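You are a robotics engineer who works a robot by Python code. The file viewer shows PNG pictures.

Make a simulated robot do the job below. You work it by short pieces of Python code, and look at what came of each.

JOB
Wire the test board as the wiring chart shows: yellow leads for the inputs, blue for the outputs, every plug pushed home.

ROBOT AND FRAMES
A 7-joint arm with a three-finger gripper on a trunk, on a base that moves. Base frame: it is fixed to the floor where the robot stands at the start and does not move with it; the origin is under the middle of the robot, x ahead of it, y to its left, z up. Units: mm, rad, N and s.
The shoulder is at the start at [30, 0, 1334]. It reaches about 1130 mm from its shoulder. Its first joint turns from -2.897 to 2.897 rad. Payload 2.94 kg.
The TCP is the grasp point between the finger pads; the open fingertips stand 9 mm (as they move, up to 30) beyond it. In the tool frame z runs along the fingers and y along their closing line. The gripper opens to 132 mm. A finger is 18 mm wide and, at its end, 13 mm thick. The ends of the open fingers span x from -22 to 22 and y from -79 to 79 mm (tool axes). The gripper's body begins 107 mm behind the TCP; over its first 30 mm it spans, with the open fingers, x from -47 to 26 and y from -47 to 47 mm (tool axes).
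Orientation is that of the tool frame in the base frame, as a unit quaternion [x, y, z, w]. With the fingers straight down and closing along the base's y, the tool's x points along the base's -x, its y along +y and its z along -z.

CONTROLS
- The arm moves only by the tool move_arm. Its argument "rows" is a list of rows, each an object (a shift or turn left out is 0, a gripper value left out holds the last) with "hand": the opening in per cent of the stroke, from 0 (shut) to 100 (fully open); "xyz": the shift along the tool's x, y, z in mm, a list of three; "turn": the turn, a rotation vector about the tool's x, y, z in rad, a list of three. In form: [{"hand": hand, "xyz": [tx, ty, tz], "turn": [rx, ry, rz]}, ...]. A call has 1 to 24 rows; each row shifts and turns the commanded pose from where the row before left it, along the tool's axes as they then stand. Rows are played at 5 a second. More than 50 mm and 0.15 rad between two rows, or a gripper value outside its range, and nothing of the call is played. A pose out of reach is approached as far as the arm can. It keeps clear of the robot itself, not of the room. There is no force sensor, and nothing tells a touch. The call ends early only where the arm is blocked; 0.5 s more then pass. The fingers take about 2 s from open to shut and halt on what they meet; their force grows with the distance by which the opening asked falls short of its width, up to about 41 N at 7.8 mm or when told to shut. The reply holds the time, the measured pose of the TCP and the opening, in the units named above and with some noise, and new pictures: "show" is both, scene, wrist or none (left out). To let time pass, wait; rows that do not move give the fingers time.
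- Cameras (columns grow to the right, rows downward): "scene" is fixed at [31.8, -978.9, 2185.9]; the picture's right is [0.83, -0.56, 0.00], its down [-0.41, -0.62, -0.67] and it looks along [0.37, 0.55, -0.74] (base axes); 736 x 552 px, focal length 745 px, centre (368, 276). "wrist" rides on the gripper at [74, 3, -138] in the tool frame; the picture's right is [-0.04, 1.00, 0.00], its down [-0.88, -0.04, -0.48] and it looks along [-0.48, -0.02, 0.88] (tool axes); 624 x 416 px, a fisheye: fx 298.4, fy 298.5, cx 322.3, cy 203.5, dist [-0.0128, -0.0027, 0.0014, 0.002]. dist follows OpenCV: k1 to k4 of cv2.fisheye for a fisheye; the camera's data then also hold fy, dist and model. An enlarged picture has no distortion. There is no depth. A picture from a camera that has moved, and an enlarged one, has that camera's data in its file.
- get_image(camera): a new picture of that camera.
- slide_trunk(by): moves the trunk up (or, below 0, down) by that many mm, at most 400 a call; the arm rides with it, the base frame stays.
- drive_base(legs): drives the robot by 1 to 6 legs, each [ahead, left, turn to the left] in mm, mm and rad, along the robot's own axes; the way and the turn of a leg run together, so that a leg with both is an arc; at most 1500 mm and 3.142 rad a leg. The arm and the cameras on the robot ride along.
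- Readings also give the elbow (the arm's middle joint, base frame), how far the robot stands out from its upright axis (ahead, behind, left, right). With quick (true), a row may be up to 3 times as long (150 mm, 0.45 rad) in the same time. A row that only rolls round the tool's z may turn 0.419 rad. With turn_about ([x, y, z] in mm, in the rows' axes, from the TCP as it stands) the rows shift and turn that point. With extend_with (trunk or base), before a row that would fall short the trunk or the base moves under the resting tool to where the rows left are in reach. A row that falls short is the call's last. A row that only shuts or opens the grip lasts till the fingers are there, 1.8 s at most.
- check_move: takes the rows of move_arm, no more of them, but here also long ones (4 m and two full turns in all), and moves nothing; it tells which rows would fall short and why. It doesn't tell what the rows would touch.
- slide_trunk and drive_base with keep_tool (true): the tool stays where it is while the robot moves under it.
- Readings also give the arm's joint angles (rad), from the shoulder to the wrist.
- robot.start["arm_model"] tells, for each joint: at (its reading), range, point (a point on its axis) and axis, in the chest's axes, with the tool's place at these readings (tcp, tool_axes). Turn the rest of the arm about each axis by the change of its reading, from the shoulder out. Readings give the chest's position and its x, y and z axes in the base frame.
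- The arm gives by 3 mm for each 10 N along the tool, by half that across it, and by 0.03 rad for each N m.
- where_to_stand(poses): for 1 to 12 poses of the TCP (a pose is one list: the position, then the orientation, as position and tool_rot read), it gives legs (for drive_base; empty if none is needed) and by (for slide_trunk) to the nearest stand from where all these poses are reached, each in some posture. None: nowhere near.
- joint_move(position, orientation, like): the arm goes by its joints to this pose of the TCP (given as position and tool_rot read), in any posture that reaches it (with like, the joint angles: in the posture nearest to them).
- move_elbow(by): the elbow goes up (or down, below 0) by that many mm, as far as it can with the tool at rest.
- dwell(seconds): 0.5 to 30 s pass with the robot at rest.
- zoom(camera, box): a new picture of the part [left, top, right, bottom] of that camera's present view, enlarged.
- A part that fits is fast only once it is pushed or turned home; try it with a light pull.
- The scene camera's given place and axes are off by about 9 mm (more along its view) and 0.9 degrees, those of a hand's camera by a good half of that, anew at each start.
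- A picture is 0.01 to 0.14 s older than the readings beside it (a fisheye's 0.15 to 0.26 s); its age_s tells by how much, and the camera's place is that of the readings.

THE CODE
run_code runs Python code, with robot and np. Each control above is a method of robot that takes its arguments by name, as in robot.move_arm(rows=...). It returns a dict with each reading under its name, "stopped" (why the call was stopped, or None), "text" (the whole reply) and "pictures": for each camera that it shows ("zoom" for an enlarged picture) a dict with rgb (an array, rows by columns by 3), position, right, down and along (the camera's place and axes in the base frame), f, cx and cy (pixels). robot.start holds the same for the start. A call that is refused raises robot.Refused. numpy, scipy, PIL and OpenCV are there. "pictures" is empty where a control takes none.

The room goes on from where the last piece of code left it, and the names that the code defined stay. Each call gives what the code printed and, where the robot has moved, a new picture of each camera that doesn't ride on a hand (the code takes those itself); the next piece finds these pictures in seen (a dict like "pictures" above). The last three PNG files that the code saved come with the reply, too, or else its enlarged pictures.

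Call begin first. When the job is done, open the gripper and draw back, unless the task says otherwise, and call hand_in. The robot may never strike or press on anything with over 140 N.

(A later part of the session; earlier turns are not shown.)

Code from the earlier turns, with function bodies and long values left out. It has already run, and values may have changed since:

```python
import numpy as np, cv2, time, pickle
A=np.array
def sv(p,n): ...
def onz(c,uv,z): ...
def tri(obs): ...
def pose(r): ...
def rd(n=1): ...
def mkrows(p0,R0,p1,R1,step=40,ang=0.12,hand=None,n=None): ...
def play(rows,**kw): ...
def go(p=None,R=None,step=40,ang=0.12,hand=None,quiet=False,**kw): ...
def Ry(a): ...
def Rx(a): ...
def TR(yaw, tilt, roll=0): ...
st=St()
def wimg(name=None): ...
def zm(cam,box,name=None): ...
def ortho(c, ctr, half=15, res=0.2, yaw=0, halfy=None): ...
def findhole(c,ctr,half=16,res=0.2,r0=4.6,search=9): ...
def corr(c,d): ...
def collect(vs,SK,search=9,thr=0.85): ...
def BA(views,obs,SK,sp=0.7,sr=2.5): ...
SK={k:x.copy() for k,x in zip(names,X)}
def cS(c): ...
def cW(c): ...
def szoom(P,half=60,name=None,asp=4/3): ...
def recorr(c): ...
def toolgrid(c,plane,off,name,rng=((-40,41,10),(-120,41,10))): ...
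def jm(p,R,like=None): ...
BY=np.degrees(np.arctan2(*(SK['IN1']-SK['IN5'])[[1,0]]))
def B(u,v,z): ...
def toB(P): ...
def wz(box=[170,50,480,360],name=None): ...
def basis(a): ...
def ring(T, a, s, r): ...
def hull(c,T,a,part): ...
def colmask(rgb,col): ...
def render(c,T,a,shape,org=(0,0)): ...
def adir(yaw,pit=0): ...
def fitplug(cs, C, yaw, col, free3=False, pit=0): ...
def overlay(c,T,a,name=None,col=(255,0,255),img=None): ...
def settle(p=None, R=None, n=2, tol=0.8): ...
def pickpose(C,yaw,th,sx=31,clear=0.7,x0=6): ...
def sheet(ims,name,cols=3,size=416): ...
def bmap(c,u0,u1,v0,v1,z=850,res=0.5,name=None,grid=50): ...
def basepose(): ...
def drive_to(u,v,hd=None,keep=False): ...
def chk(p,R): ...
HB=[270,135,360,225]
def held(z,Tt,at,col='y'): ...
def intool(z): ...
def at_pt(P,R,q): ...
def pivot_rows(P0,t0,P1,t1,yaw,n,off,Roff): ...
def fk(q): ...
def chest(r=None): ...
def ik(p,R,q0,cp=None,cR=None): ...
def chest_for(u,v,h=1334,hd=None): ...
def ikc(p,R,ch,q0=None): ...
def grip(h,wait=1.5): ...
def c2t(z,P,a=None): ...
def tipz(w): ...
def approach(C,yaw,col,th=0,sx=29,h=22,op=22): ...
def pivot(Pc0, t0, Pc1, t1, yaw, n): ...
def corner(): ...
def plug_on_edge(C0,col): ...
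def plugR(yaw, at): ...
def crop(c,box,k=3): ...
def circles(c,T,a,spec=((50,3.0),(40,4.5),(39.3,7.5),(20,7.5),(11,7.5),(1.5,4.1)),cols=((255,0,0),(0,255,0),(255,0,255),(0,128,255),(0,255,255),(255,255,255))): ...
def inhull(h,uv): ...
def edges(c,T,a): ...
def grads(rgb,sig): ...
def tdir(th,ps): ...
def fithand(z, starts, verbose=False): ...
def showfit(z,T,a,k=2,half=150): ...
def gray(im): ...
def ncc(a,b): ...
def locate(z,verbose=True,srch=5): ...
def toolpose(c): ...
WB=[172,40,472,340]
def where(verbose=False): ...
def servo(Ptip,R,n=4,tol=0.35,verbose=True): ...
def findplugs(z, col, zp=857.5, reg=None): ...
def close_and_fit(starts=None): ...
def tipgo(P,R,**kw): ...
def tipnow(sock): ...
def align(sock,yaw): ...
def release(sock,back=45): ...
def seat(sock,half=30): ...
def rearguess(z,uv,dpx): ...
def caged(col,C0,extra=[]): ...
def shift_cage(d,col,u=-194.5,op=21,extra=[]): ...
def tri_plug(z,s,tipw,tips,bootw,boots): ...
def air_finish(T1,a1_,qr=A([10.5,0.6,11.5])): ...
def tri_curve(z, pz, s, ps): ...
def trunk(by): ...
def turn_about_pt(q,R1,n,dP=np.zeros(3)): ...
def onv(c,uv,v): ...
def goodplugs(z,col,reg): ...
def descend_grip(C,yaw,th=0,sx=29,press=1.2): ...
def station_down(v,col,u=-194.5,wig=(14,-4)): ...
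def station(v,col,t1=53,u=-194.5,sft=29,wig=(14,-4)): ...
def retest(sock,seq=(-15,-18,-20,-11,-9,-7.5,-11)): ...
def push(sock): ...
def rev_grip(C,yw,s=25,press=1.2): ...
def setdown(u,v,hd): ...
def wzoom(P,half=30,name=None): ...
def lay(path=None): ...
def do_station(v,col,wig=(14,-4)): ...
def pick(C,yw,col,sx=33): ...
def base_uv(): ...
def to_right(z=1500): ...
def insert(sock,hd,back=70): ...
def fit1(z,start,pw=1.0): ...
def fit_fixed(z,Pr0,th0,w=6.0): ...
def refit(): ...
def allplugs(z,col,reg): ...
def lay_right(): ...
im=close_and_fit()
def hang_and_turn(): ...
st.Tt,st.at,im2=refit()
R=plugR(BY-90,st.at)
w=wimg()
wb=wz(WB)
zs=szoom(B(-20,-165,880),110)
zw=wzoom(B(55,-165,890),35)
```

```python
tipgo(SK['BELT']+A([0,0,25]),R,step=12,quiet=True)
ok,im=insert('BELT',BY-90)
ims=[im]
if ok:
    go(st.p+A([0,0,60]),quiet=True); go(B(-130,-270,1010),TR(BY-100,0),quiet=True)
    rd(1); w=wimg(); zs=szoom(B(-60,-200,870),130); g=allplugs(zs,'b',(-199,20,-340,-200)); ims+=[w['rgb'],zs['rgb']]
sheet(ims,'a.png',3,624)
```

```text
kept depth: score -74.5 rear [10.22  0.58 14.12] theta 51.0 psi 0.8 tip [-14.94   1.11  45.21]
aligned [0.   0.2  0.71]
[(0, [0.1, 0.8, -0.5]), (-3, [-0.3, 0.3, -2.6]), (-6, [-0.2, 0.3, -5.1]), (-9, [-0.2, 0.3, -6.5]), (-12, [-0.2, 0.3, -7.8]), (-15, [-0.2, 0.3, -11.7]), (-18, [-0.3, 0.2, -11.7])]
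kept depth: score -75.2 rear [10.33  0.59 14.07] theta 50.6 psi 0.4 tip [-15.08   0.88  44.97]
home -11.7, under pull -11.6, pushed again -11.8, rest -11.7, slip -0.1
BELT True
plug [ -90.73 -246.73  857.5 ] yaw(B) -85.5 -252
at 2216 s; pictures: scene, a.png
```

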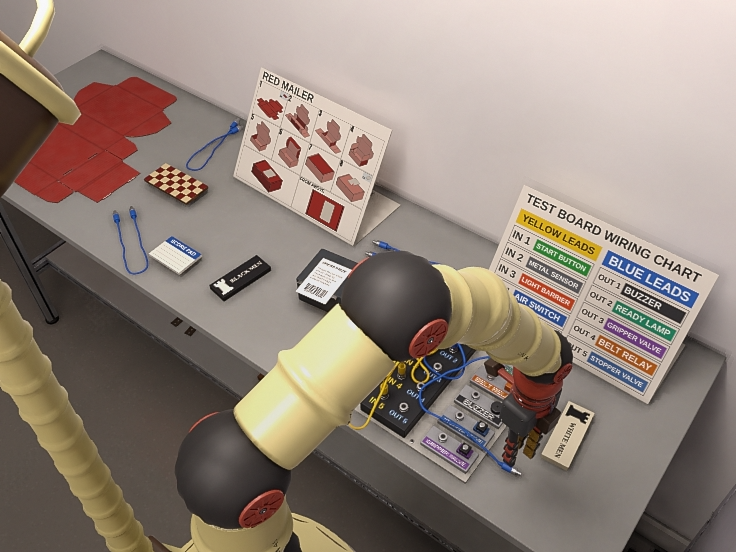

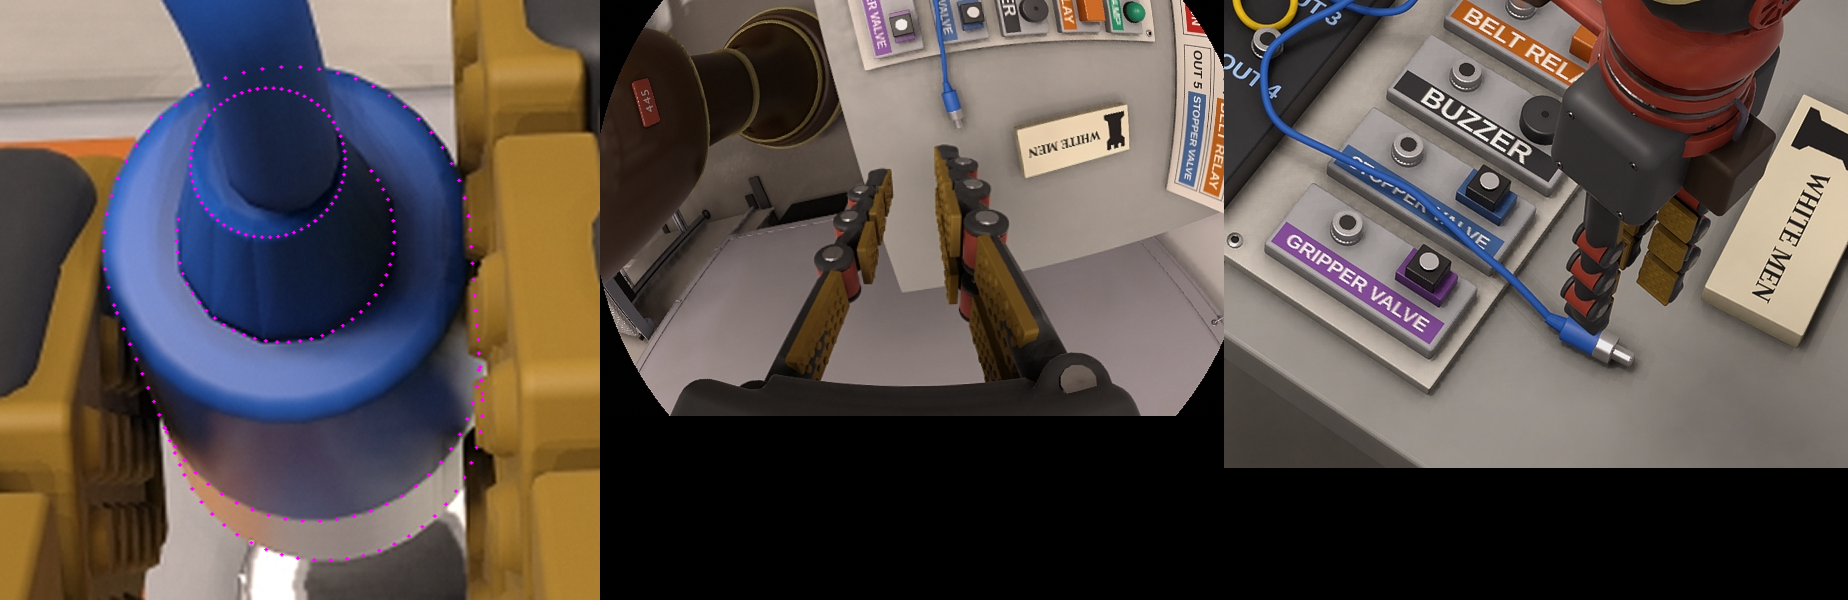

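```python
ok,im=pick(g[0][0],g[0][1],'b',33); print(ok)
def turn_high(sock):
    u,v=toB(SK[sock])[:2]
    go(st.p+A([0,0,70]),step=12,quiet=True)
    go(B(u-90,v-80,1130),step=20,quiet=True)
    go(B(u-70,v-40,1290),step=15,quiet=True)
    go(B(u-80,v-25,1290),TR(BY+10,0),step=15,ang=0.1,quiet=True)
    go(B(u-90,v+10,1290),TR(BY+90,0),step=15,ang=0.1,quiet=True)
if ok:
    turn_high('BELT')
    for p in [(-90,-200,1200),(-160,-240,1060),(-195,-170,960),(-192,-62,900)]:
        go(B(*p),TR(BY+90,0),step=15,quiet=True)
print(rd(1)[2]); w=wimg(); z=szoom(B(-40,-80,900),190)
sheet([im,w['rgb'],z['rgb']],'a.png',3,624)
```

```text
refit [ -91.49 -246.34  857.5 ] -83.8 shift [-0.84  0.13  0.  ] -386 q [0.227, 0.335, 0.873, 1.45, 0.017, 0.48, 1.244]
grip err [ 1.41 -1.76  0.2 ] [ 1.31 -0.16 -0.4 ] opening 14.8 lifted 14.8
True
14.8
at 2259 s; pictures: scene, a.png
```

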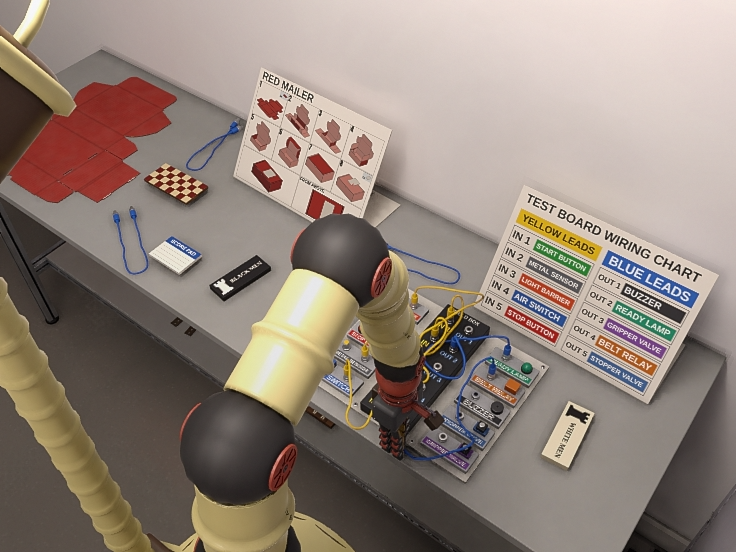

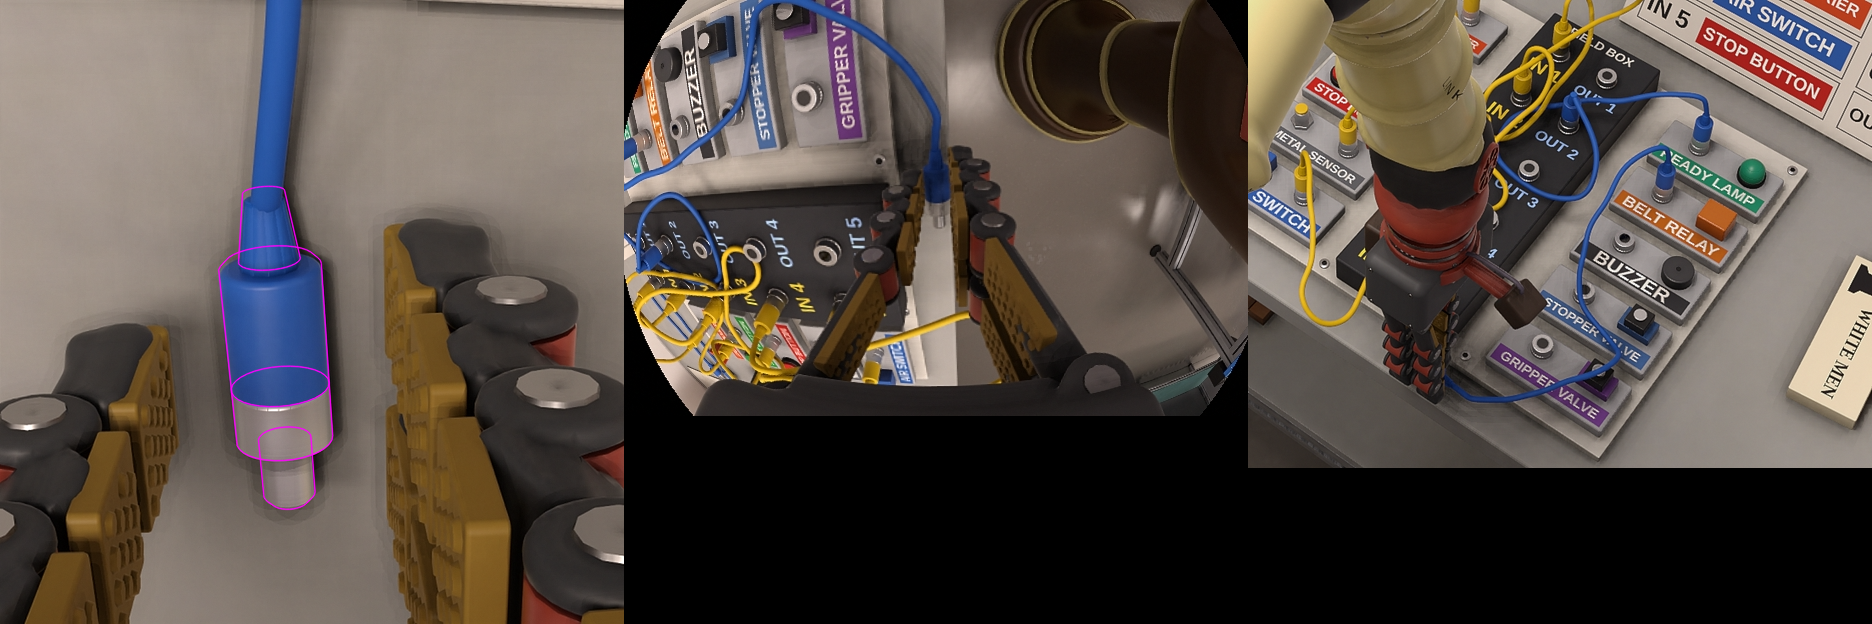

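```python
d,ims=do_station(-58,'b',wig=(0,-5))
w=wimg()
sheet(ims+[w['rgb']],'a.png',3,560)
```

```text
corner [-193.18  -59.32  850.4 ]
open 18.6
plug [-192.72  -47.39  857.5 ] 78.8 -350 tool [-1.46  1.11 21.73] [-0.98 -0.2  -0.  ] s_foot 40.1
corner [-193.85  -48.7   852.22] [0.344, 0.26, 1.405, 1.18, 1.042, 1.052, -2.826]
in hand: score -33.0 rear [ 1.39 -0.49 22.36] theta 54.1 psi 10.8 tip [-21.63   7.03  54.2 ] s_corner 20.4
shift forward by 12.0
at 2273 s; pictures: scene, a.png
```

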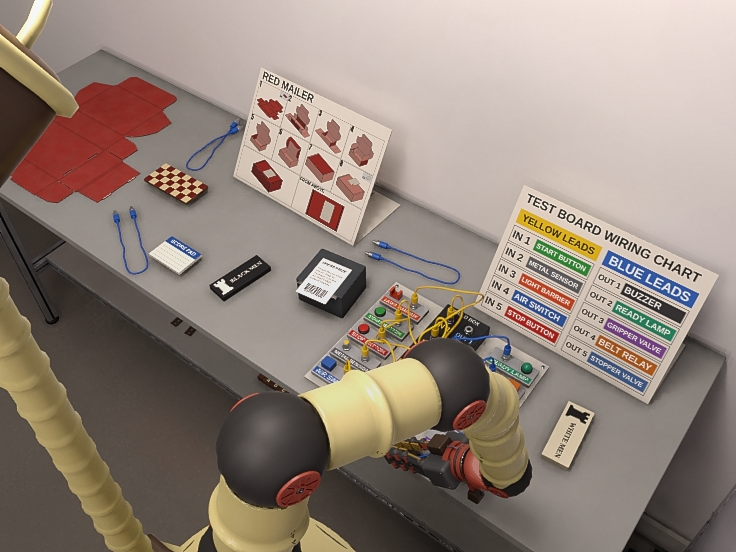

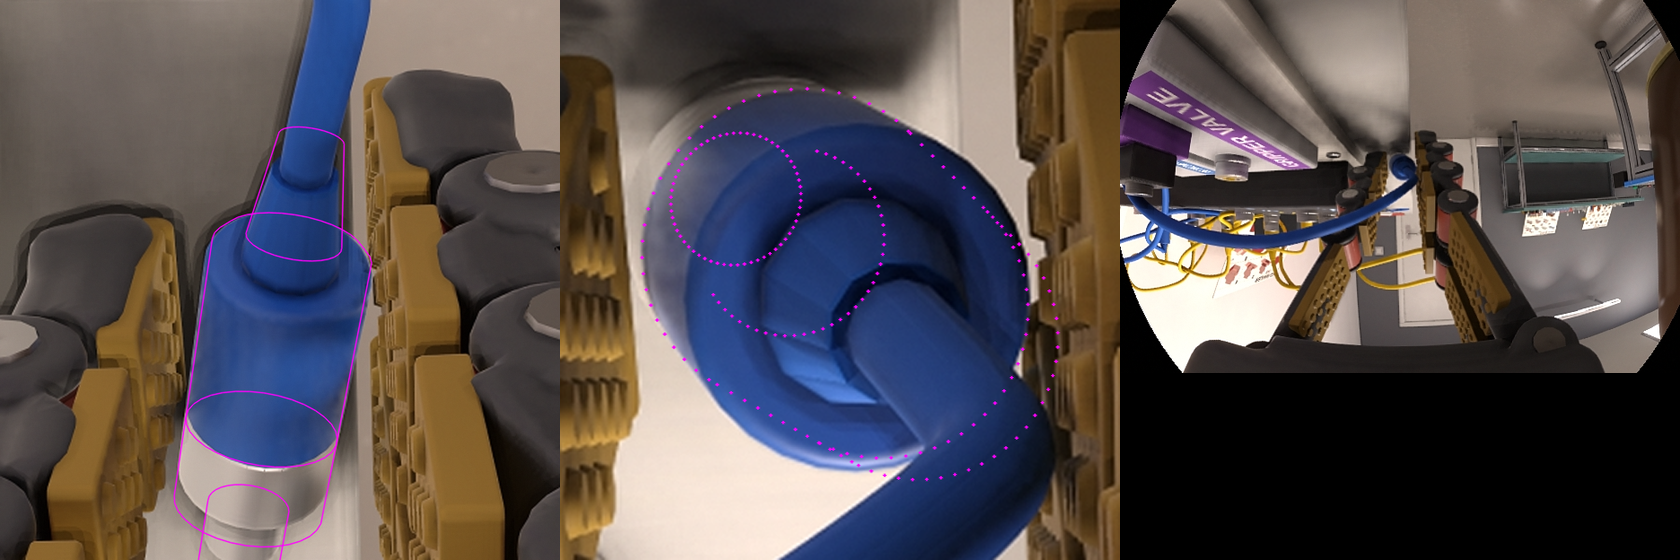

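```python
z=wz(HB)
T,a=fithand(z,[(A([x,2,zz]),th,-6) for x,zz in ((5,16),(7,12),(3,20),(1,24)) for th in (68,75)],pw=0,verbose=True)
Rm=pose(st.last)[1]; pm=pose(st.last)[0]
print('tip world',toB(pm+Rm@T),'rear',toB(pm+Rm@(T-40*a)))
sv(showfit(z,T,a),'a.png')
```

```text
-20.1 [ 0.69  0.64 22.14] 69.7 -7.1 tip [-13.06  -4.29  59.37]
    -77.5 [4.55 3.04 9.1 ] 72.4 -10.2 tip [-7.36 -4.05 46.63]
    -56.6 [3.96 3.19 9.99] 71.2 -9.1 tip [-8.76 -3.11 47.38]
    -9.2 [12.62  3.19 -1.14] 77.2 0.4 tip [ 3.74  3.5  37.86]
    -20.7 [-0.55  0.45 24.78] 70.1 -6.9 tip [-14.08  -4.39  62.11]
    -34.5 [-10.74   3.26  39.95] 71.7 -1.4 tip [-23.26   2.29  77.93]
    -77.5 [4.55 3.04 9.1 ] 72.4 -10.3 tip [-7.35 -4.08 46.62]
    -41.0 [ 0.76  1.98 17.75] 66.7 3.8 tip [-15.03   4.61  54.4 ]
in hand: score -77.5 rear [4.55 3.04 9.1 ] theta 72.4 psi -10.2 tip [-7.36 -4.05 46.63] s_corner 12.8
tip world [-189.36  -24.21  854.31] rear [-196.36  -61.39  867.3 ]
at 2273 s; pictures: a.png
```

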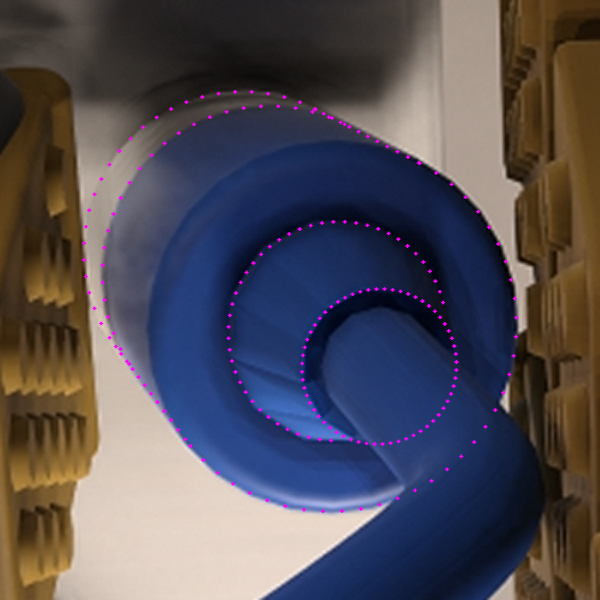

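```python
Prw=pm+Rm@(T-40*a); q=A([10.3,3.0,13.0]); R1=TR(BY+90,38)
off=st.p-pm
q0=T-40*a
for k in np.linspace(0,1,7)[1:]:
    Rk=TR(BY+90,53-15*k); play(mkrows(st.p,st.R,Prw-Rk@(q0+(q-q0)*k)+off,Rk,n=1)) if False else None
rows=[]; p0,R0=st.p.copy(),st.R.copy()
for k in np.linspace(0,1,9)[1:]:
    Rk=TR(BY+90,53-15*k); pk=Prw-Rk@(q0+(q-q0)*k)+off
    rows+=mkrows(p0,R0,pk,Rk,n=1); p0,R0=pk,Rk
play(rows); rd(2); print(toB(corner()))
z=wz(HB)
T,a=fithand(z,[(A([x,3,zz]),th,-8) for x,zz in ((10,13),(12,9),(8,16)) for th in (56,64)],pw=0)
sv(showfit(z,T,a),'a.png')
```

```text
[-193.66  -51.21  855.74]
in hand: score -44.1 rear [ 9.24  2.9  13.73] theta 57.2 psi -10.9 tip [-12.06  -4.66  46.73] s_corner 9.9
at 2277 s; pictures: scene, a.png
```

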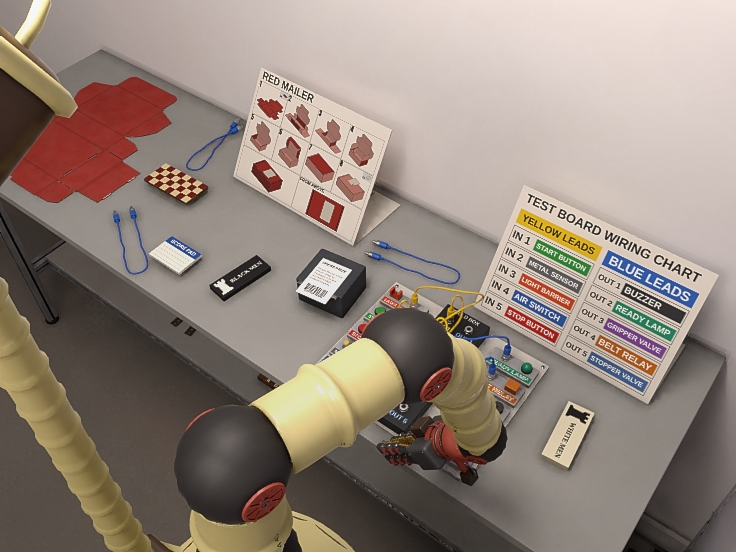

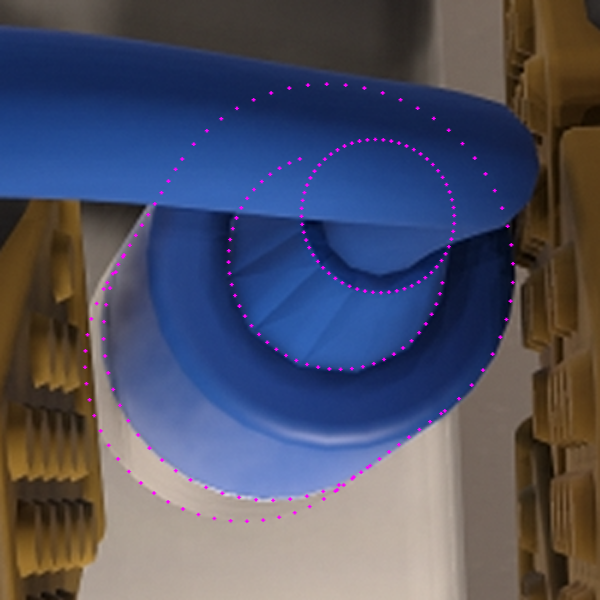

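```python
im=close_and_fit([(A([x,0.7,z_]),th,1) for x,z_ in ((9.3,13.7),(8,17),(11,10)) for th in (54,60)])
go(st.p+A([0,0,50]),step=15,quiet=True)
tipgo(B(-175,-90,980),TR(BY+90,5),step=15,quiet=True)
tipgo(B(-150,-90,1030),plugR(BY+110,st.at),step=15,quiet=True)
R=plugR(BY+170,st.at); p=at_pt(SK['OUT4']+A([0,0,0]),R,st.Tt)
print(ikc(p,R,chest_for(*base_uv(),1265)))
print(robot.check_move(rows=mkrows(st.p,st.R,p,R,n=8))['text'])
sv(im,'a.png')
```

```text
closed 14.8 lifted 14.8
in hand: score -60.3 rear [10.14  0.92 13.1 ] theta 57.1 psi -0.7 tip [-11.59   0.43  46.68] s_corner 9.8
(np.float64(0.0), array([-0.35,  0.11,  1.02,  1.7 , -2.14,  0.34, -0.53]))
every row is in reach
at 2287 s; pictures: scene, a.png
```

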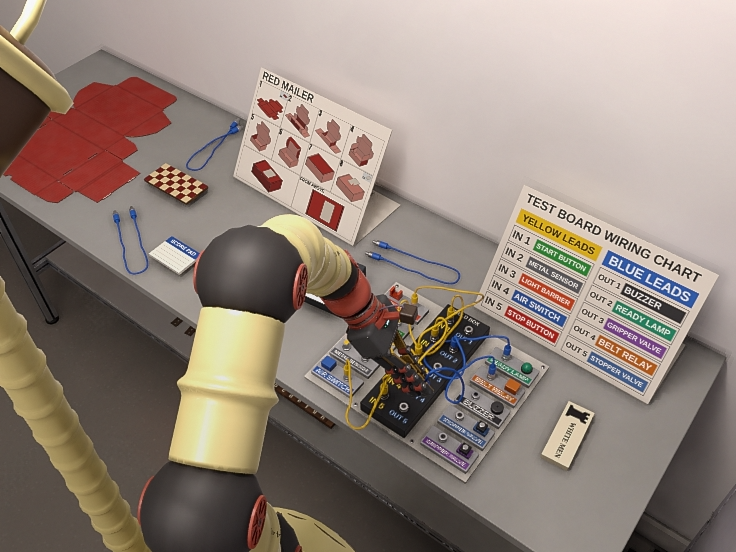

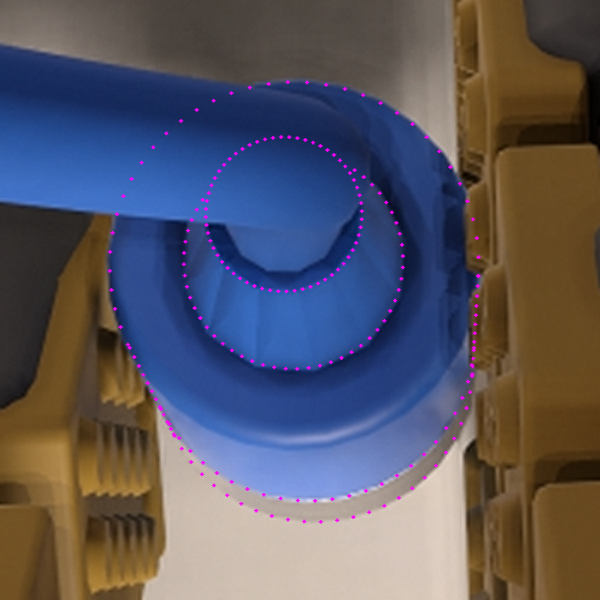

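```python
tipgo(B(-130,-60,1020),plugR(BY+140,st.at),step=15,quiet=True)
tipgo(B(-110,-35,1000),R,step=15,quiet=True); rd(1); w1=wimg()
tipgo(B(-78,-25,945),R,step=12,quiet=True)
print(rd(1)[2],st.last['joint angles']); w=wimg(); wb=wz(WB); z=szoom(B(-30,-80,920),150)
sheet([w1['rgb'],w['rgb'],wb['rgb'],z['rgb']],'a.png',2,700)
```

```text
14.8 [-0.365, -0.311, 1.386, 1.538, -1.492, 0.293, -1.199]
at 2293 s; pictures: scene, a.png
```

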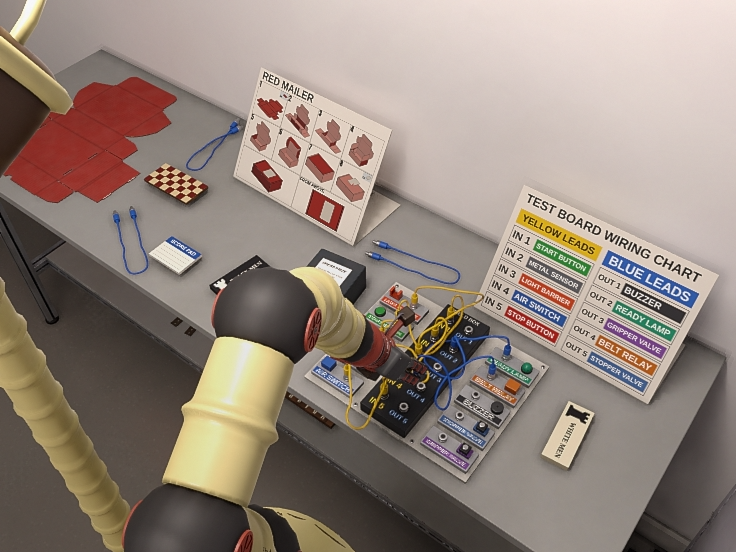

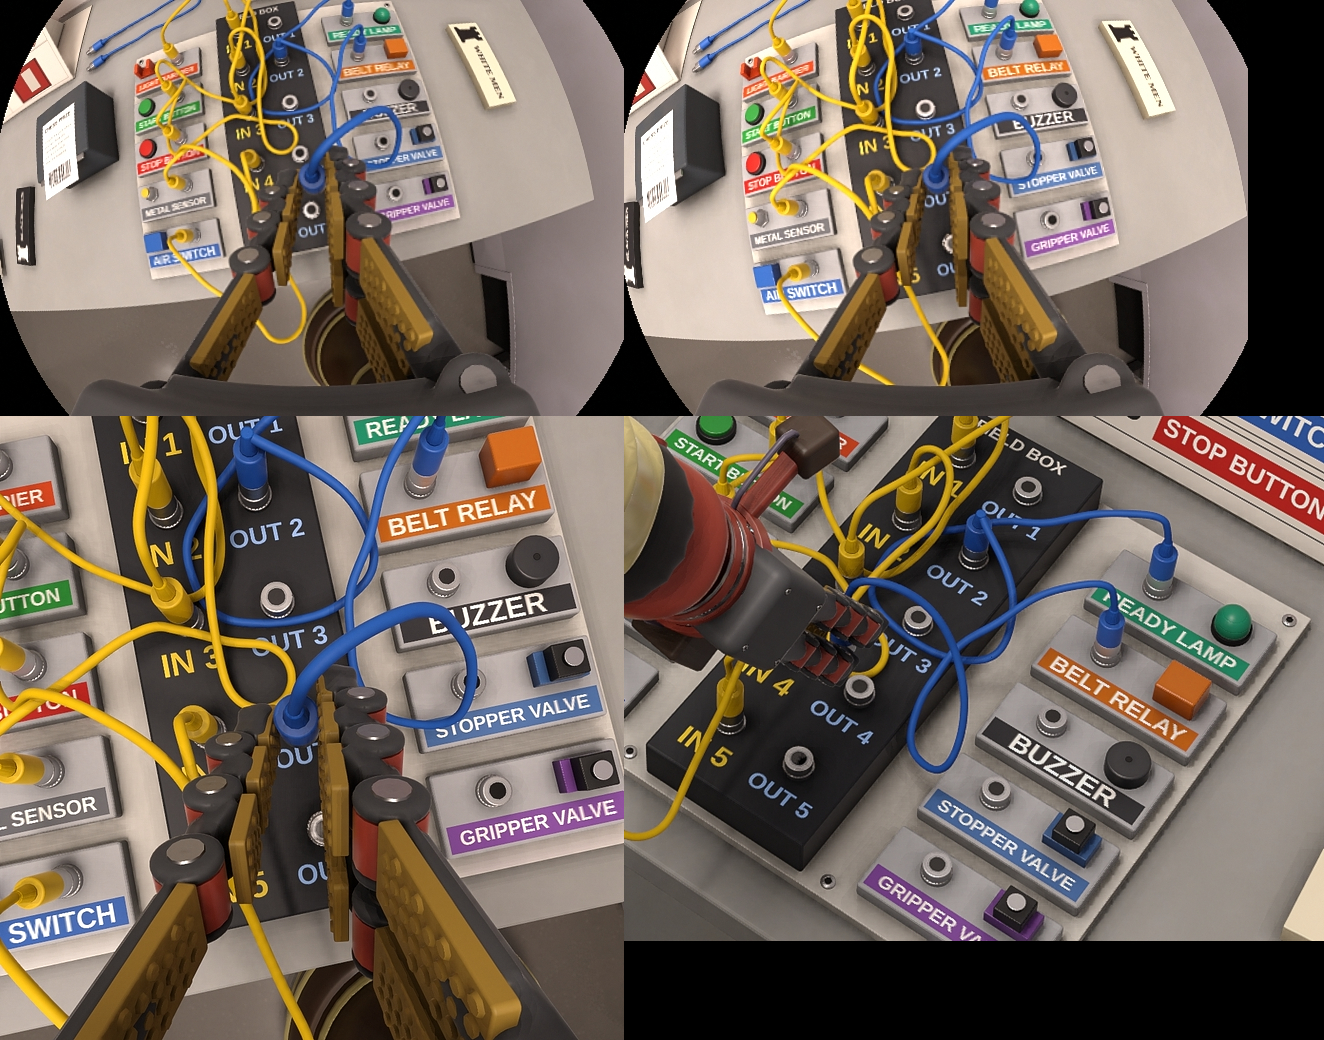

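```python
tipgo(B(-68,-25,914),R,step=10,quiet=True)
ok,im=insert('OUT4',BY+170,back=40)
rd(1); z=szoom(B(-40,-60,920),110); wb=wz(WB)
sheet([im,wb['rgb'],z['rgb']],'a.png',3,624)
```

```text
kept depth: score -76.7 rear [10.34  0.8  12.93] theta 56.6 psi -0.1 tip [-11.68   0.75  46.33]
aligned [-0.37  0.18  0.07]
[(0, [-0.4, 0.3, -0.8]), (-3, [0.8, 0.2, -2.4]), (-6, [0.9, 0.2, -4.7]), (-9, [0.9, 0.2, -6.1]), (-12, [0.9, 0.2, -7.2]), (-15, [0.8, 0.2, -11.3]), (-18, [0.8, 0.2, -11.3])]
kept depth: score -72.5 rear [10.58  0.73 12.79] theta 55.1 psi 0.4 tip [-12.32   1.03  45.58]
home -11.3, under pull -11.2, pushed again -11.3, rest -11.2, slip -0.3
OUT4 True
at 2313 s; pictures: scene, a.png
```

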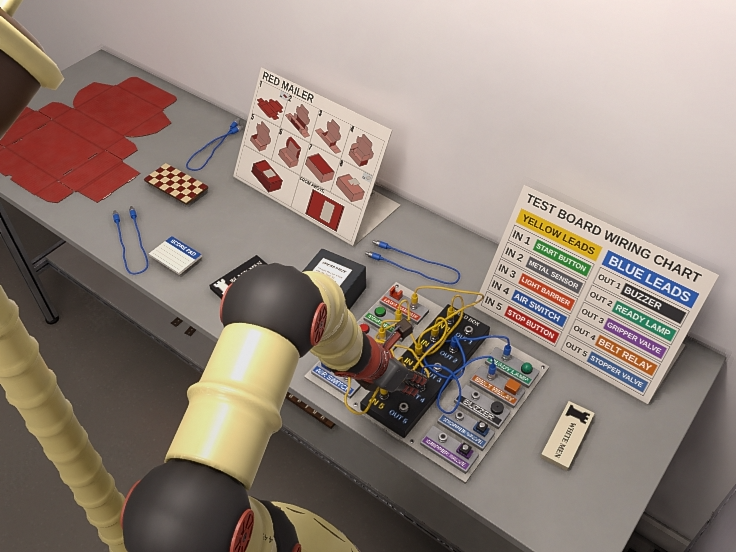

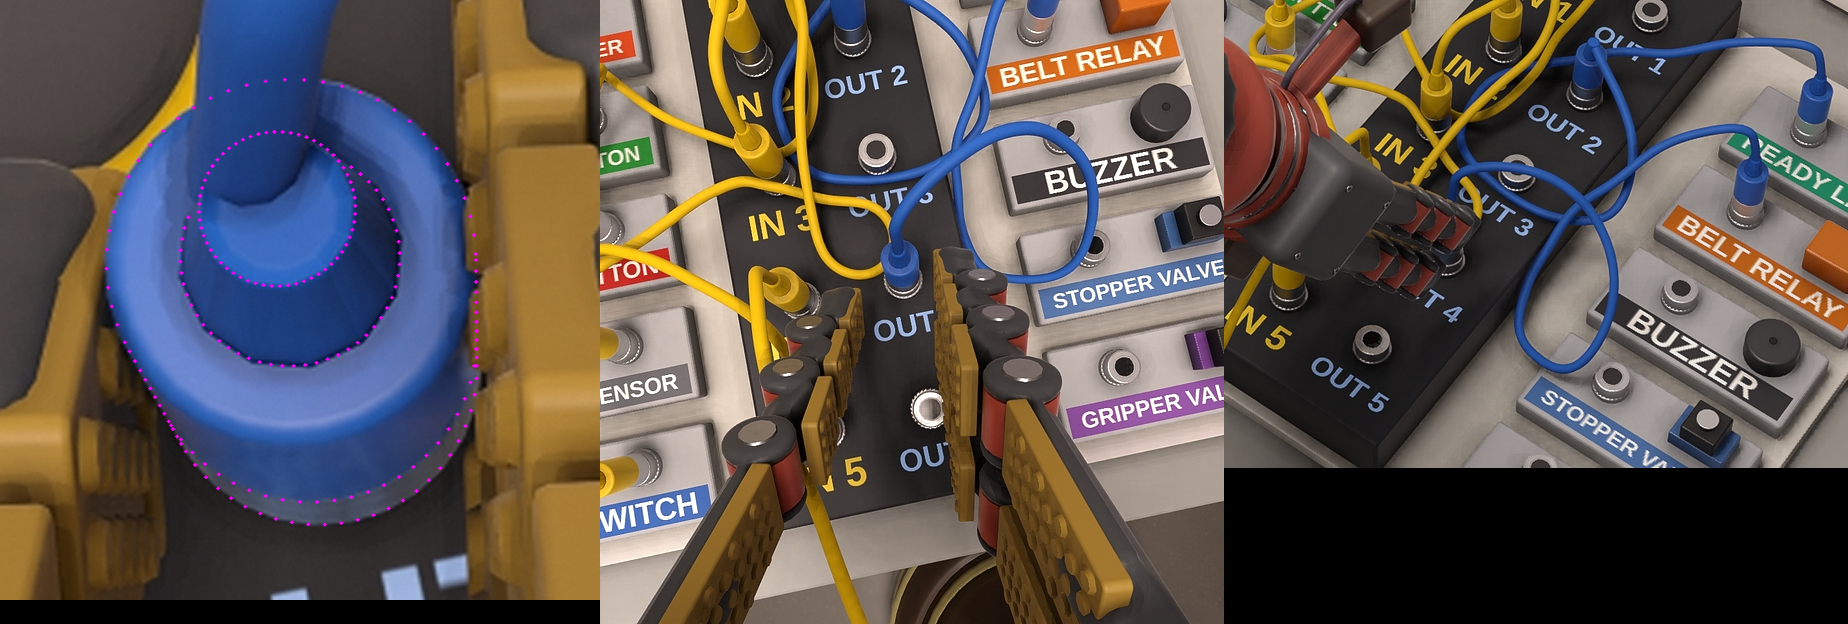

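```python
go(st.p-st.R[:,2]*70,step=15,quiet=True)
go(B(-150,-60,1130),TR(BY+120,-10),quiet=True)
go(B(-150,-100,1200),TR(BY+90,0),quiet=True)
drive_to(-585,260,BY)
s1=seat('OUT4'); s2=seat('BELT')
zs=szoom(B(225,280,857),70); g=allplugs(zs,'b',(170,290,230,340))
g.sort(key=lambda e:toB(e[0])[0])
go(B(170,285,1100),TR(g[0][1],0),quiet=True)
C,yw,z,im=approach(g[0][0],g[0][1],'b',0,33)
w=wimg(); sheet([s1,s2,im,w['rgb']],'a.png',2,624)
```

```text
base [-582.88  256.55    0.  ] 0.322 tool [ -96.84  289.33 1200.15] moved [-72.55 386.19   0.15] [-0.077, -0.014, 0.347, 1.936, -0.005, 0.871, -1.499]
plug [244.01 294.13 857.5 ] yaw(B) 101.0 -367
plug [202.86 285.48 857.5 ] yaw(B) 100.6 -363
refit [200.91 286.08 857.5 ] 100.8 shift [-2.04 -0.04  0.  ] -395 q [-0.049, 0.988, 0.293, 1.025, 0.005, 0.826, -1.723]
at 2332 s; pictures: scene, a.png
```

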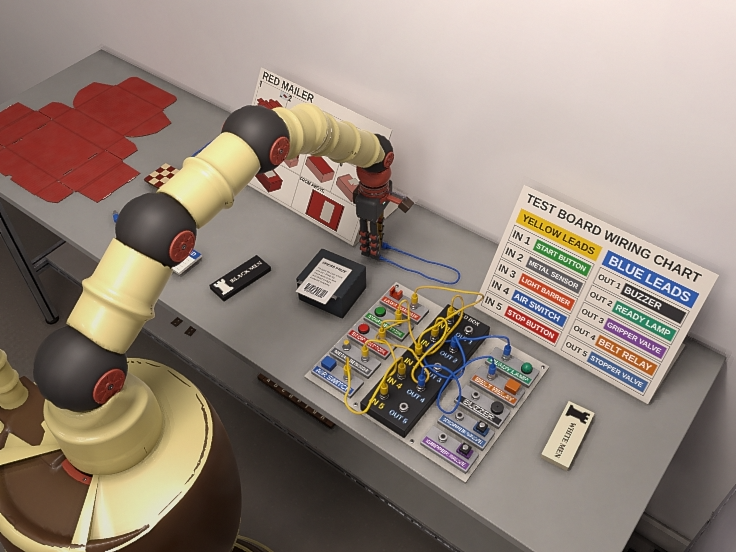

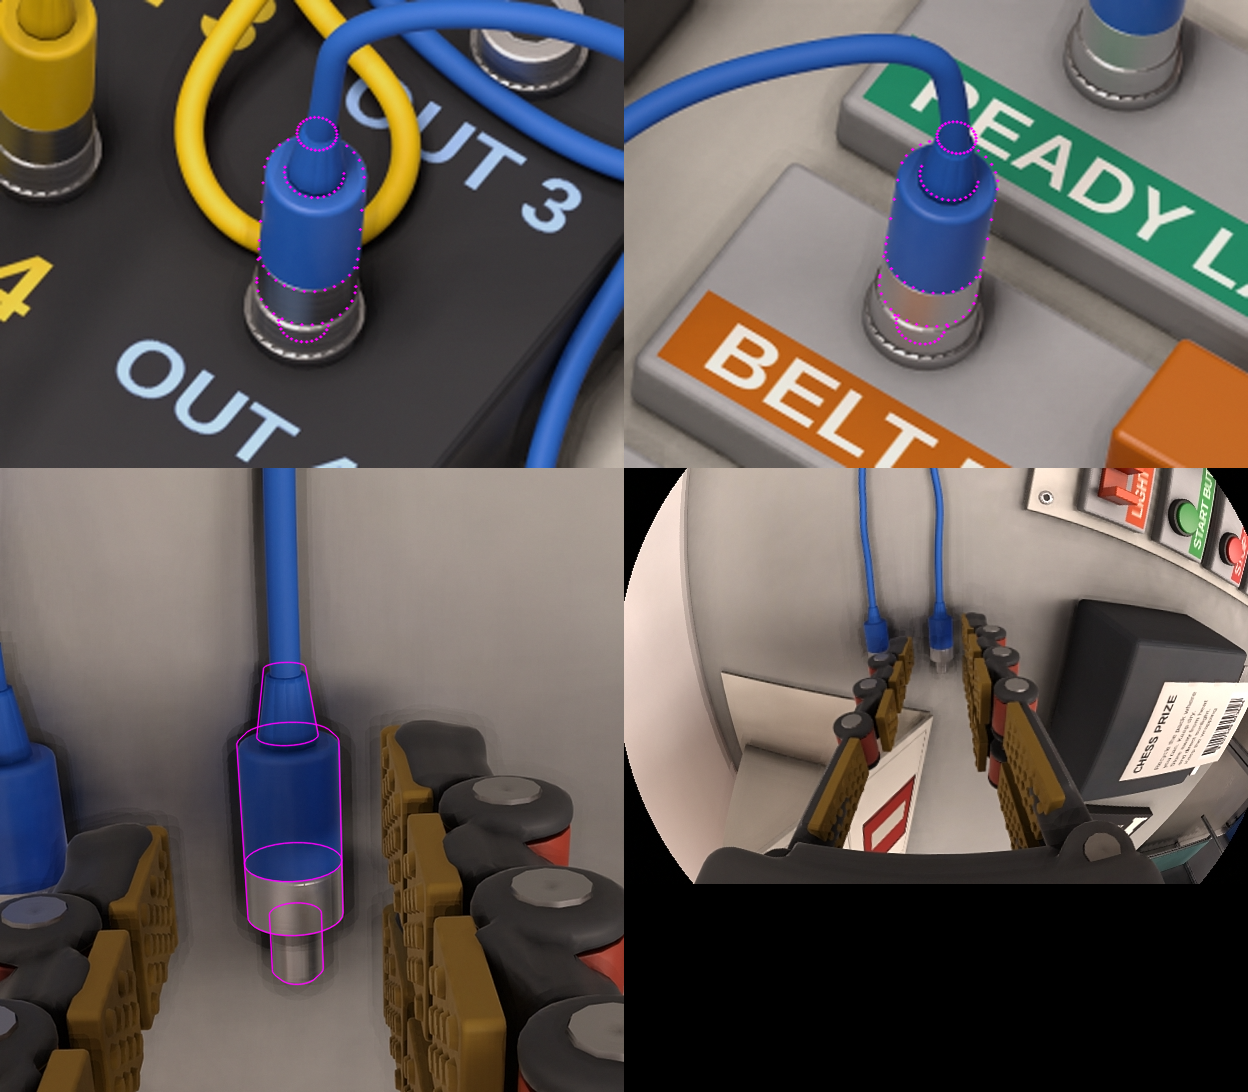

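```python
ok=descend_grip(C,yw,0,33); print(ok)
def to_right2(z=1500):
    bu,bv=base_uv()
    go(B(bu+580,bv+110,z),TR(BY+90,0),step=20,ang=0.08,quiet=True)
    drive_to(-660,-290,BY)
    go(B(-80,-178,z),TR(BY+90,0),step=10,quiet=True)
    go(B(-95,-165,1330),step=15,quiet=True)
    robot.dwell(seconds=5); print(rd(2)[2],st.last['joint angles'])
if ok:
    go(st.p+A([0,0,100]),step=15,quiet=True)
    go(B(190,305,1200),step=20,quiet=True)
    go(B(180,315,1400),step=15,quiet=True)
    go(B(150,320,1480),step=15,quiet=True); rd(1)
    s=robot.get_image(camera='scene')['pictures']['scene']; w0=wimg()
    to_right2()
w=wimg(); sheet([s['rgb'],w0['rgb'],w['rgb']],'a.png',3,624)
```

```text
grip err [3.2  0.81 0.  ] [ 3.3   0.61 -0.5 ] opening 14.7 lifted 14.7
True
base [-665.58 -291.28    0.  ] 0.312 tool [ -87.39 -179.93 1503.1 ] moved [  92.55 -545.19    3.1 ] [-0.204, 0.215, 0.024, 1.253, 0.0, 1.641, -1.375]
14.7 [-0.23, 0.126, 0.216, 1.559, 0.0, 1.232, -1.347]
at 2377 s; pictures: scene, a.png
```

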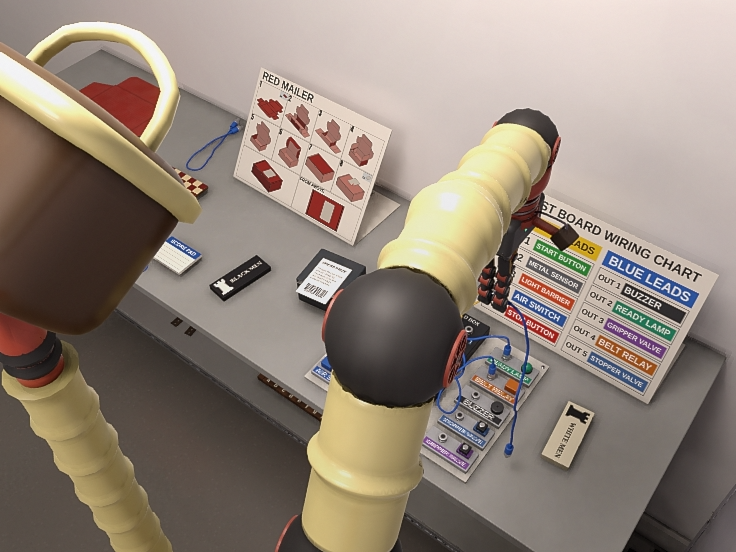

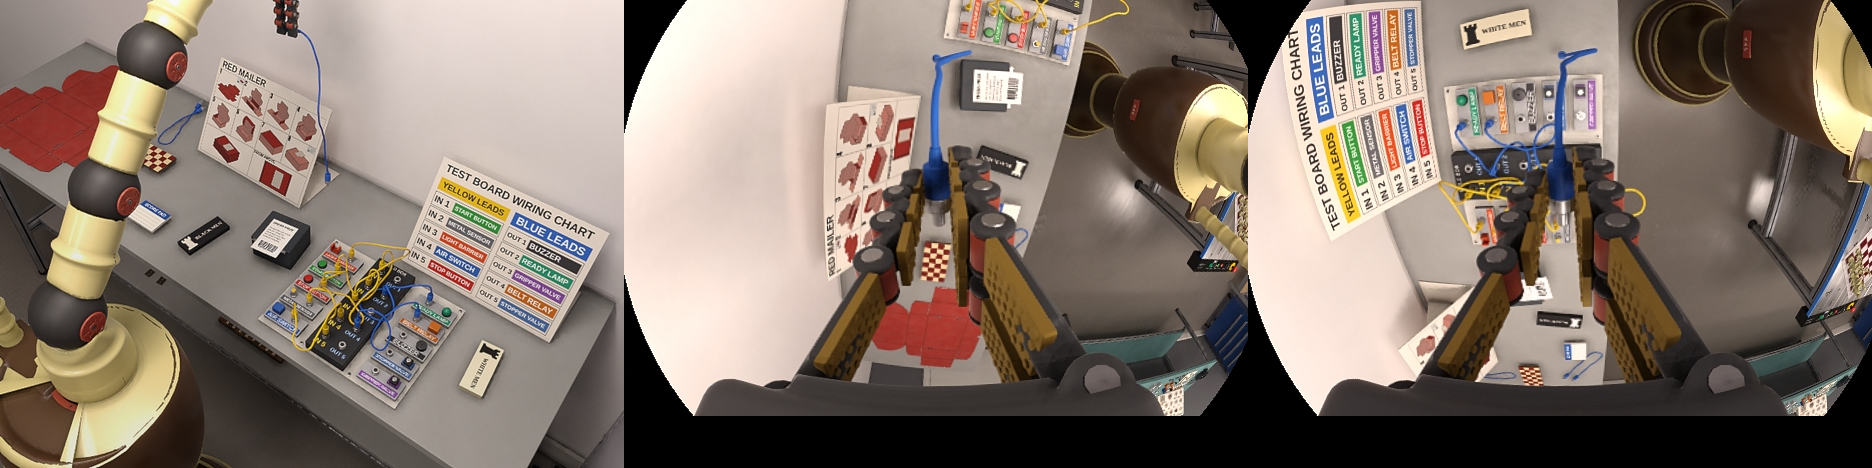

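```python
def lay_right():
    for u,v,z,h in [(-105,-168,1305,90),(-105,-175,1262,90),(-105,-205,1215,90),(-108,-260,1150,91),(-120,-308,1080,95),(-140,-318,1010,102),(-162,-292,950,110),(-170,-276,900,112)]:
        go(B(u,v,z),TR(BY+h,0),step=10,quiet=True)
    go(B(-188,-274,905),TR(BY+100,-42),step=10,quiet=True); print(rd(1)[2])
    w=wimg(); m=bmap(w,-260,60,-560,-150,853,0.6)
    sheet([w['rgb'],m],'a.png',2,700)
lay_right()
```

```text
14.7
at 2396 s; pictures: scene, a.png
```

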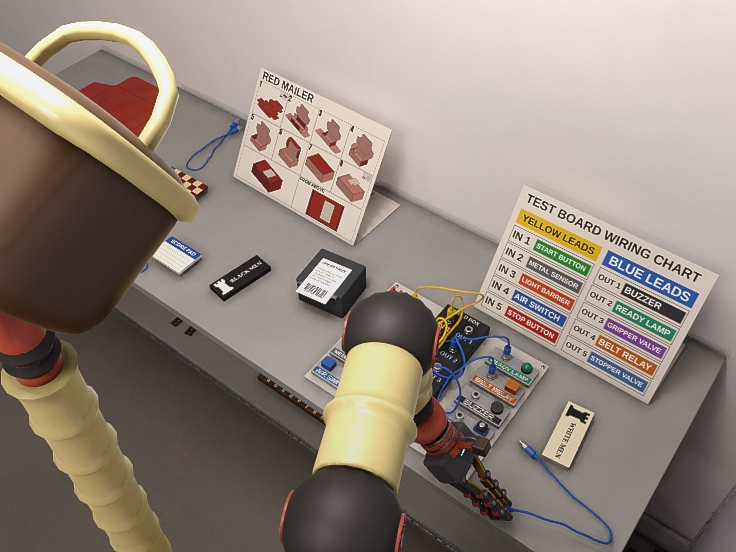

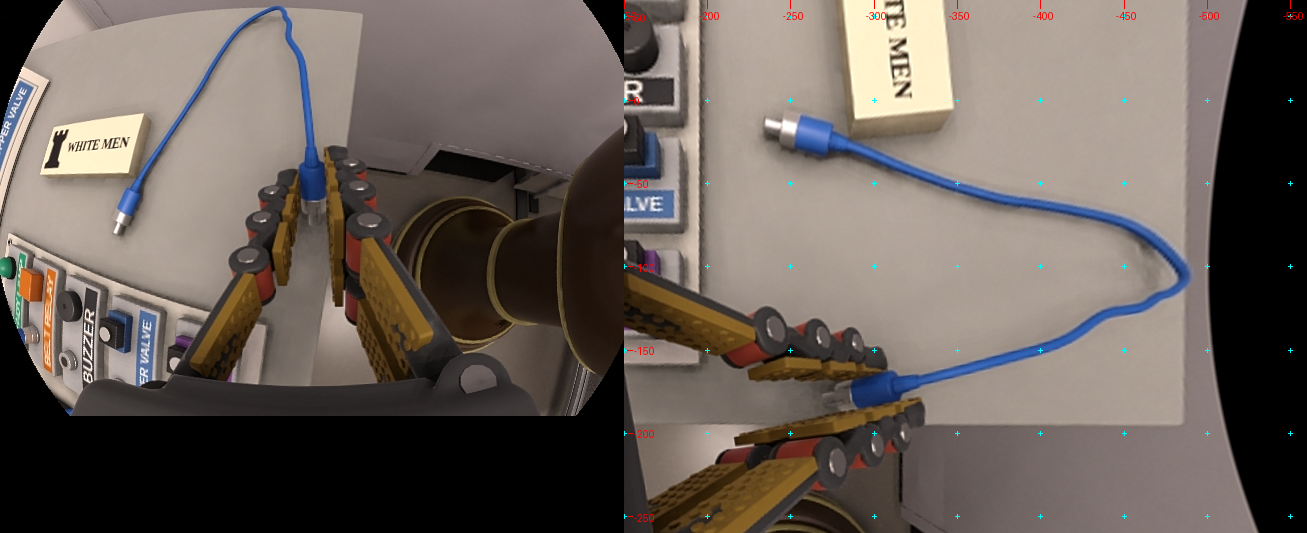

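```python
go(B(-190,-262,897),TR(BY+92,0),step=10,quiet=True)
d,ims=do_station(-255,'b',wig=(4,-4))
sheet(ims,'a.png',2,500)
```

```text
corner [-194.42 -255.53  853.21]
open 18.5
plug [-193.39 -249.56  857.5 ] 94.2 -356 tool [ 4.96  1.25 22.4 ] [-1.    0.07 -0.  ] s_foot 34.1
corner [-196.86 -250.59  852.49] [0.407, 0.499, 1.1, 1.279, 1.005, 1.049, -2.873]
in hand: score -82.6 rear [10.55  1.28 18.78] theta 53.0 psi 5.1 tip [-13.43   4.85  50.59] s_corner 12.6
shift forward by 3.7
at 2412 s; pictures: scene, a.png
```

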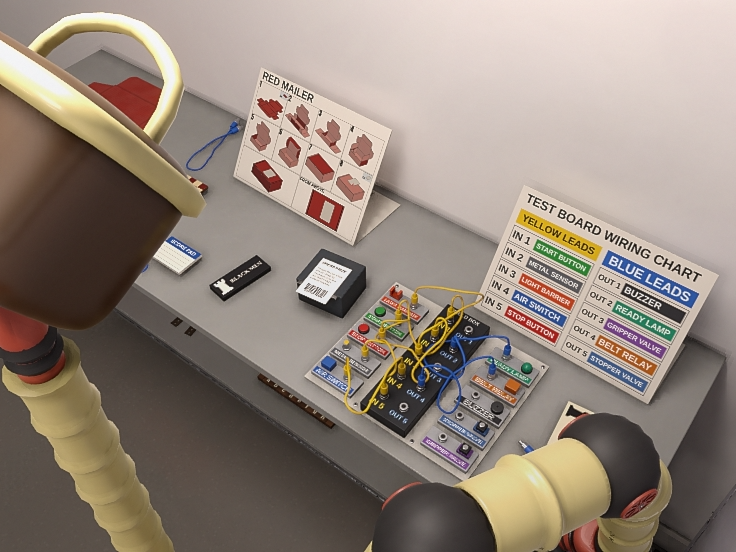

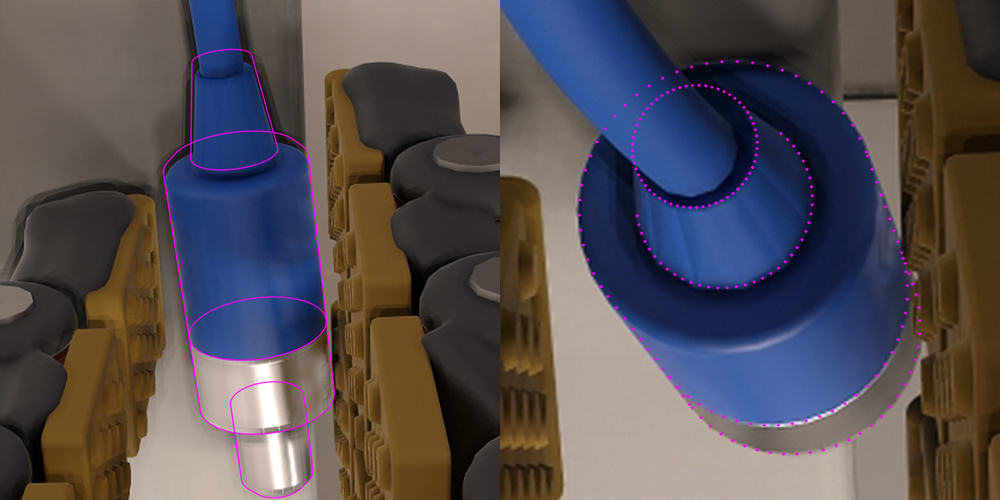

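```python
d,im=shift_cage(3.5,'b',op=14); ims=[im]
if abs(d)<2.6:
    ims.append(close_and_fit())
sheet(ims,'a.png',2,560)
```

```text
[-193.48 -248.34  851.69]
in hand: score -86.5 rear [10.67 -0.84 13.27] theta 53.1 psi 7.4 tip [-13.15   4.34  44.99] s_corner 8.0
shift forward by -0.8
closed 14.8 lifted 14.8
in hand: score -81.8 rear [10.55  0.61 13.97] theta 53.3 psi 1.0 tip [-13.37   1.32  46.03] s_corner 9.0
at 2420 s; pictures: scene, a.png
```

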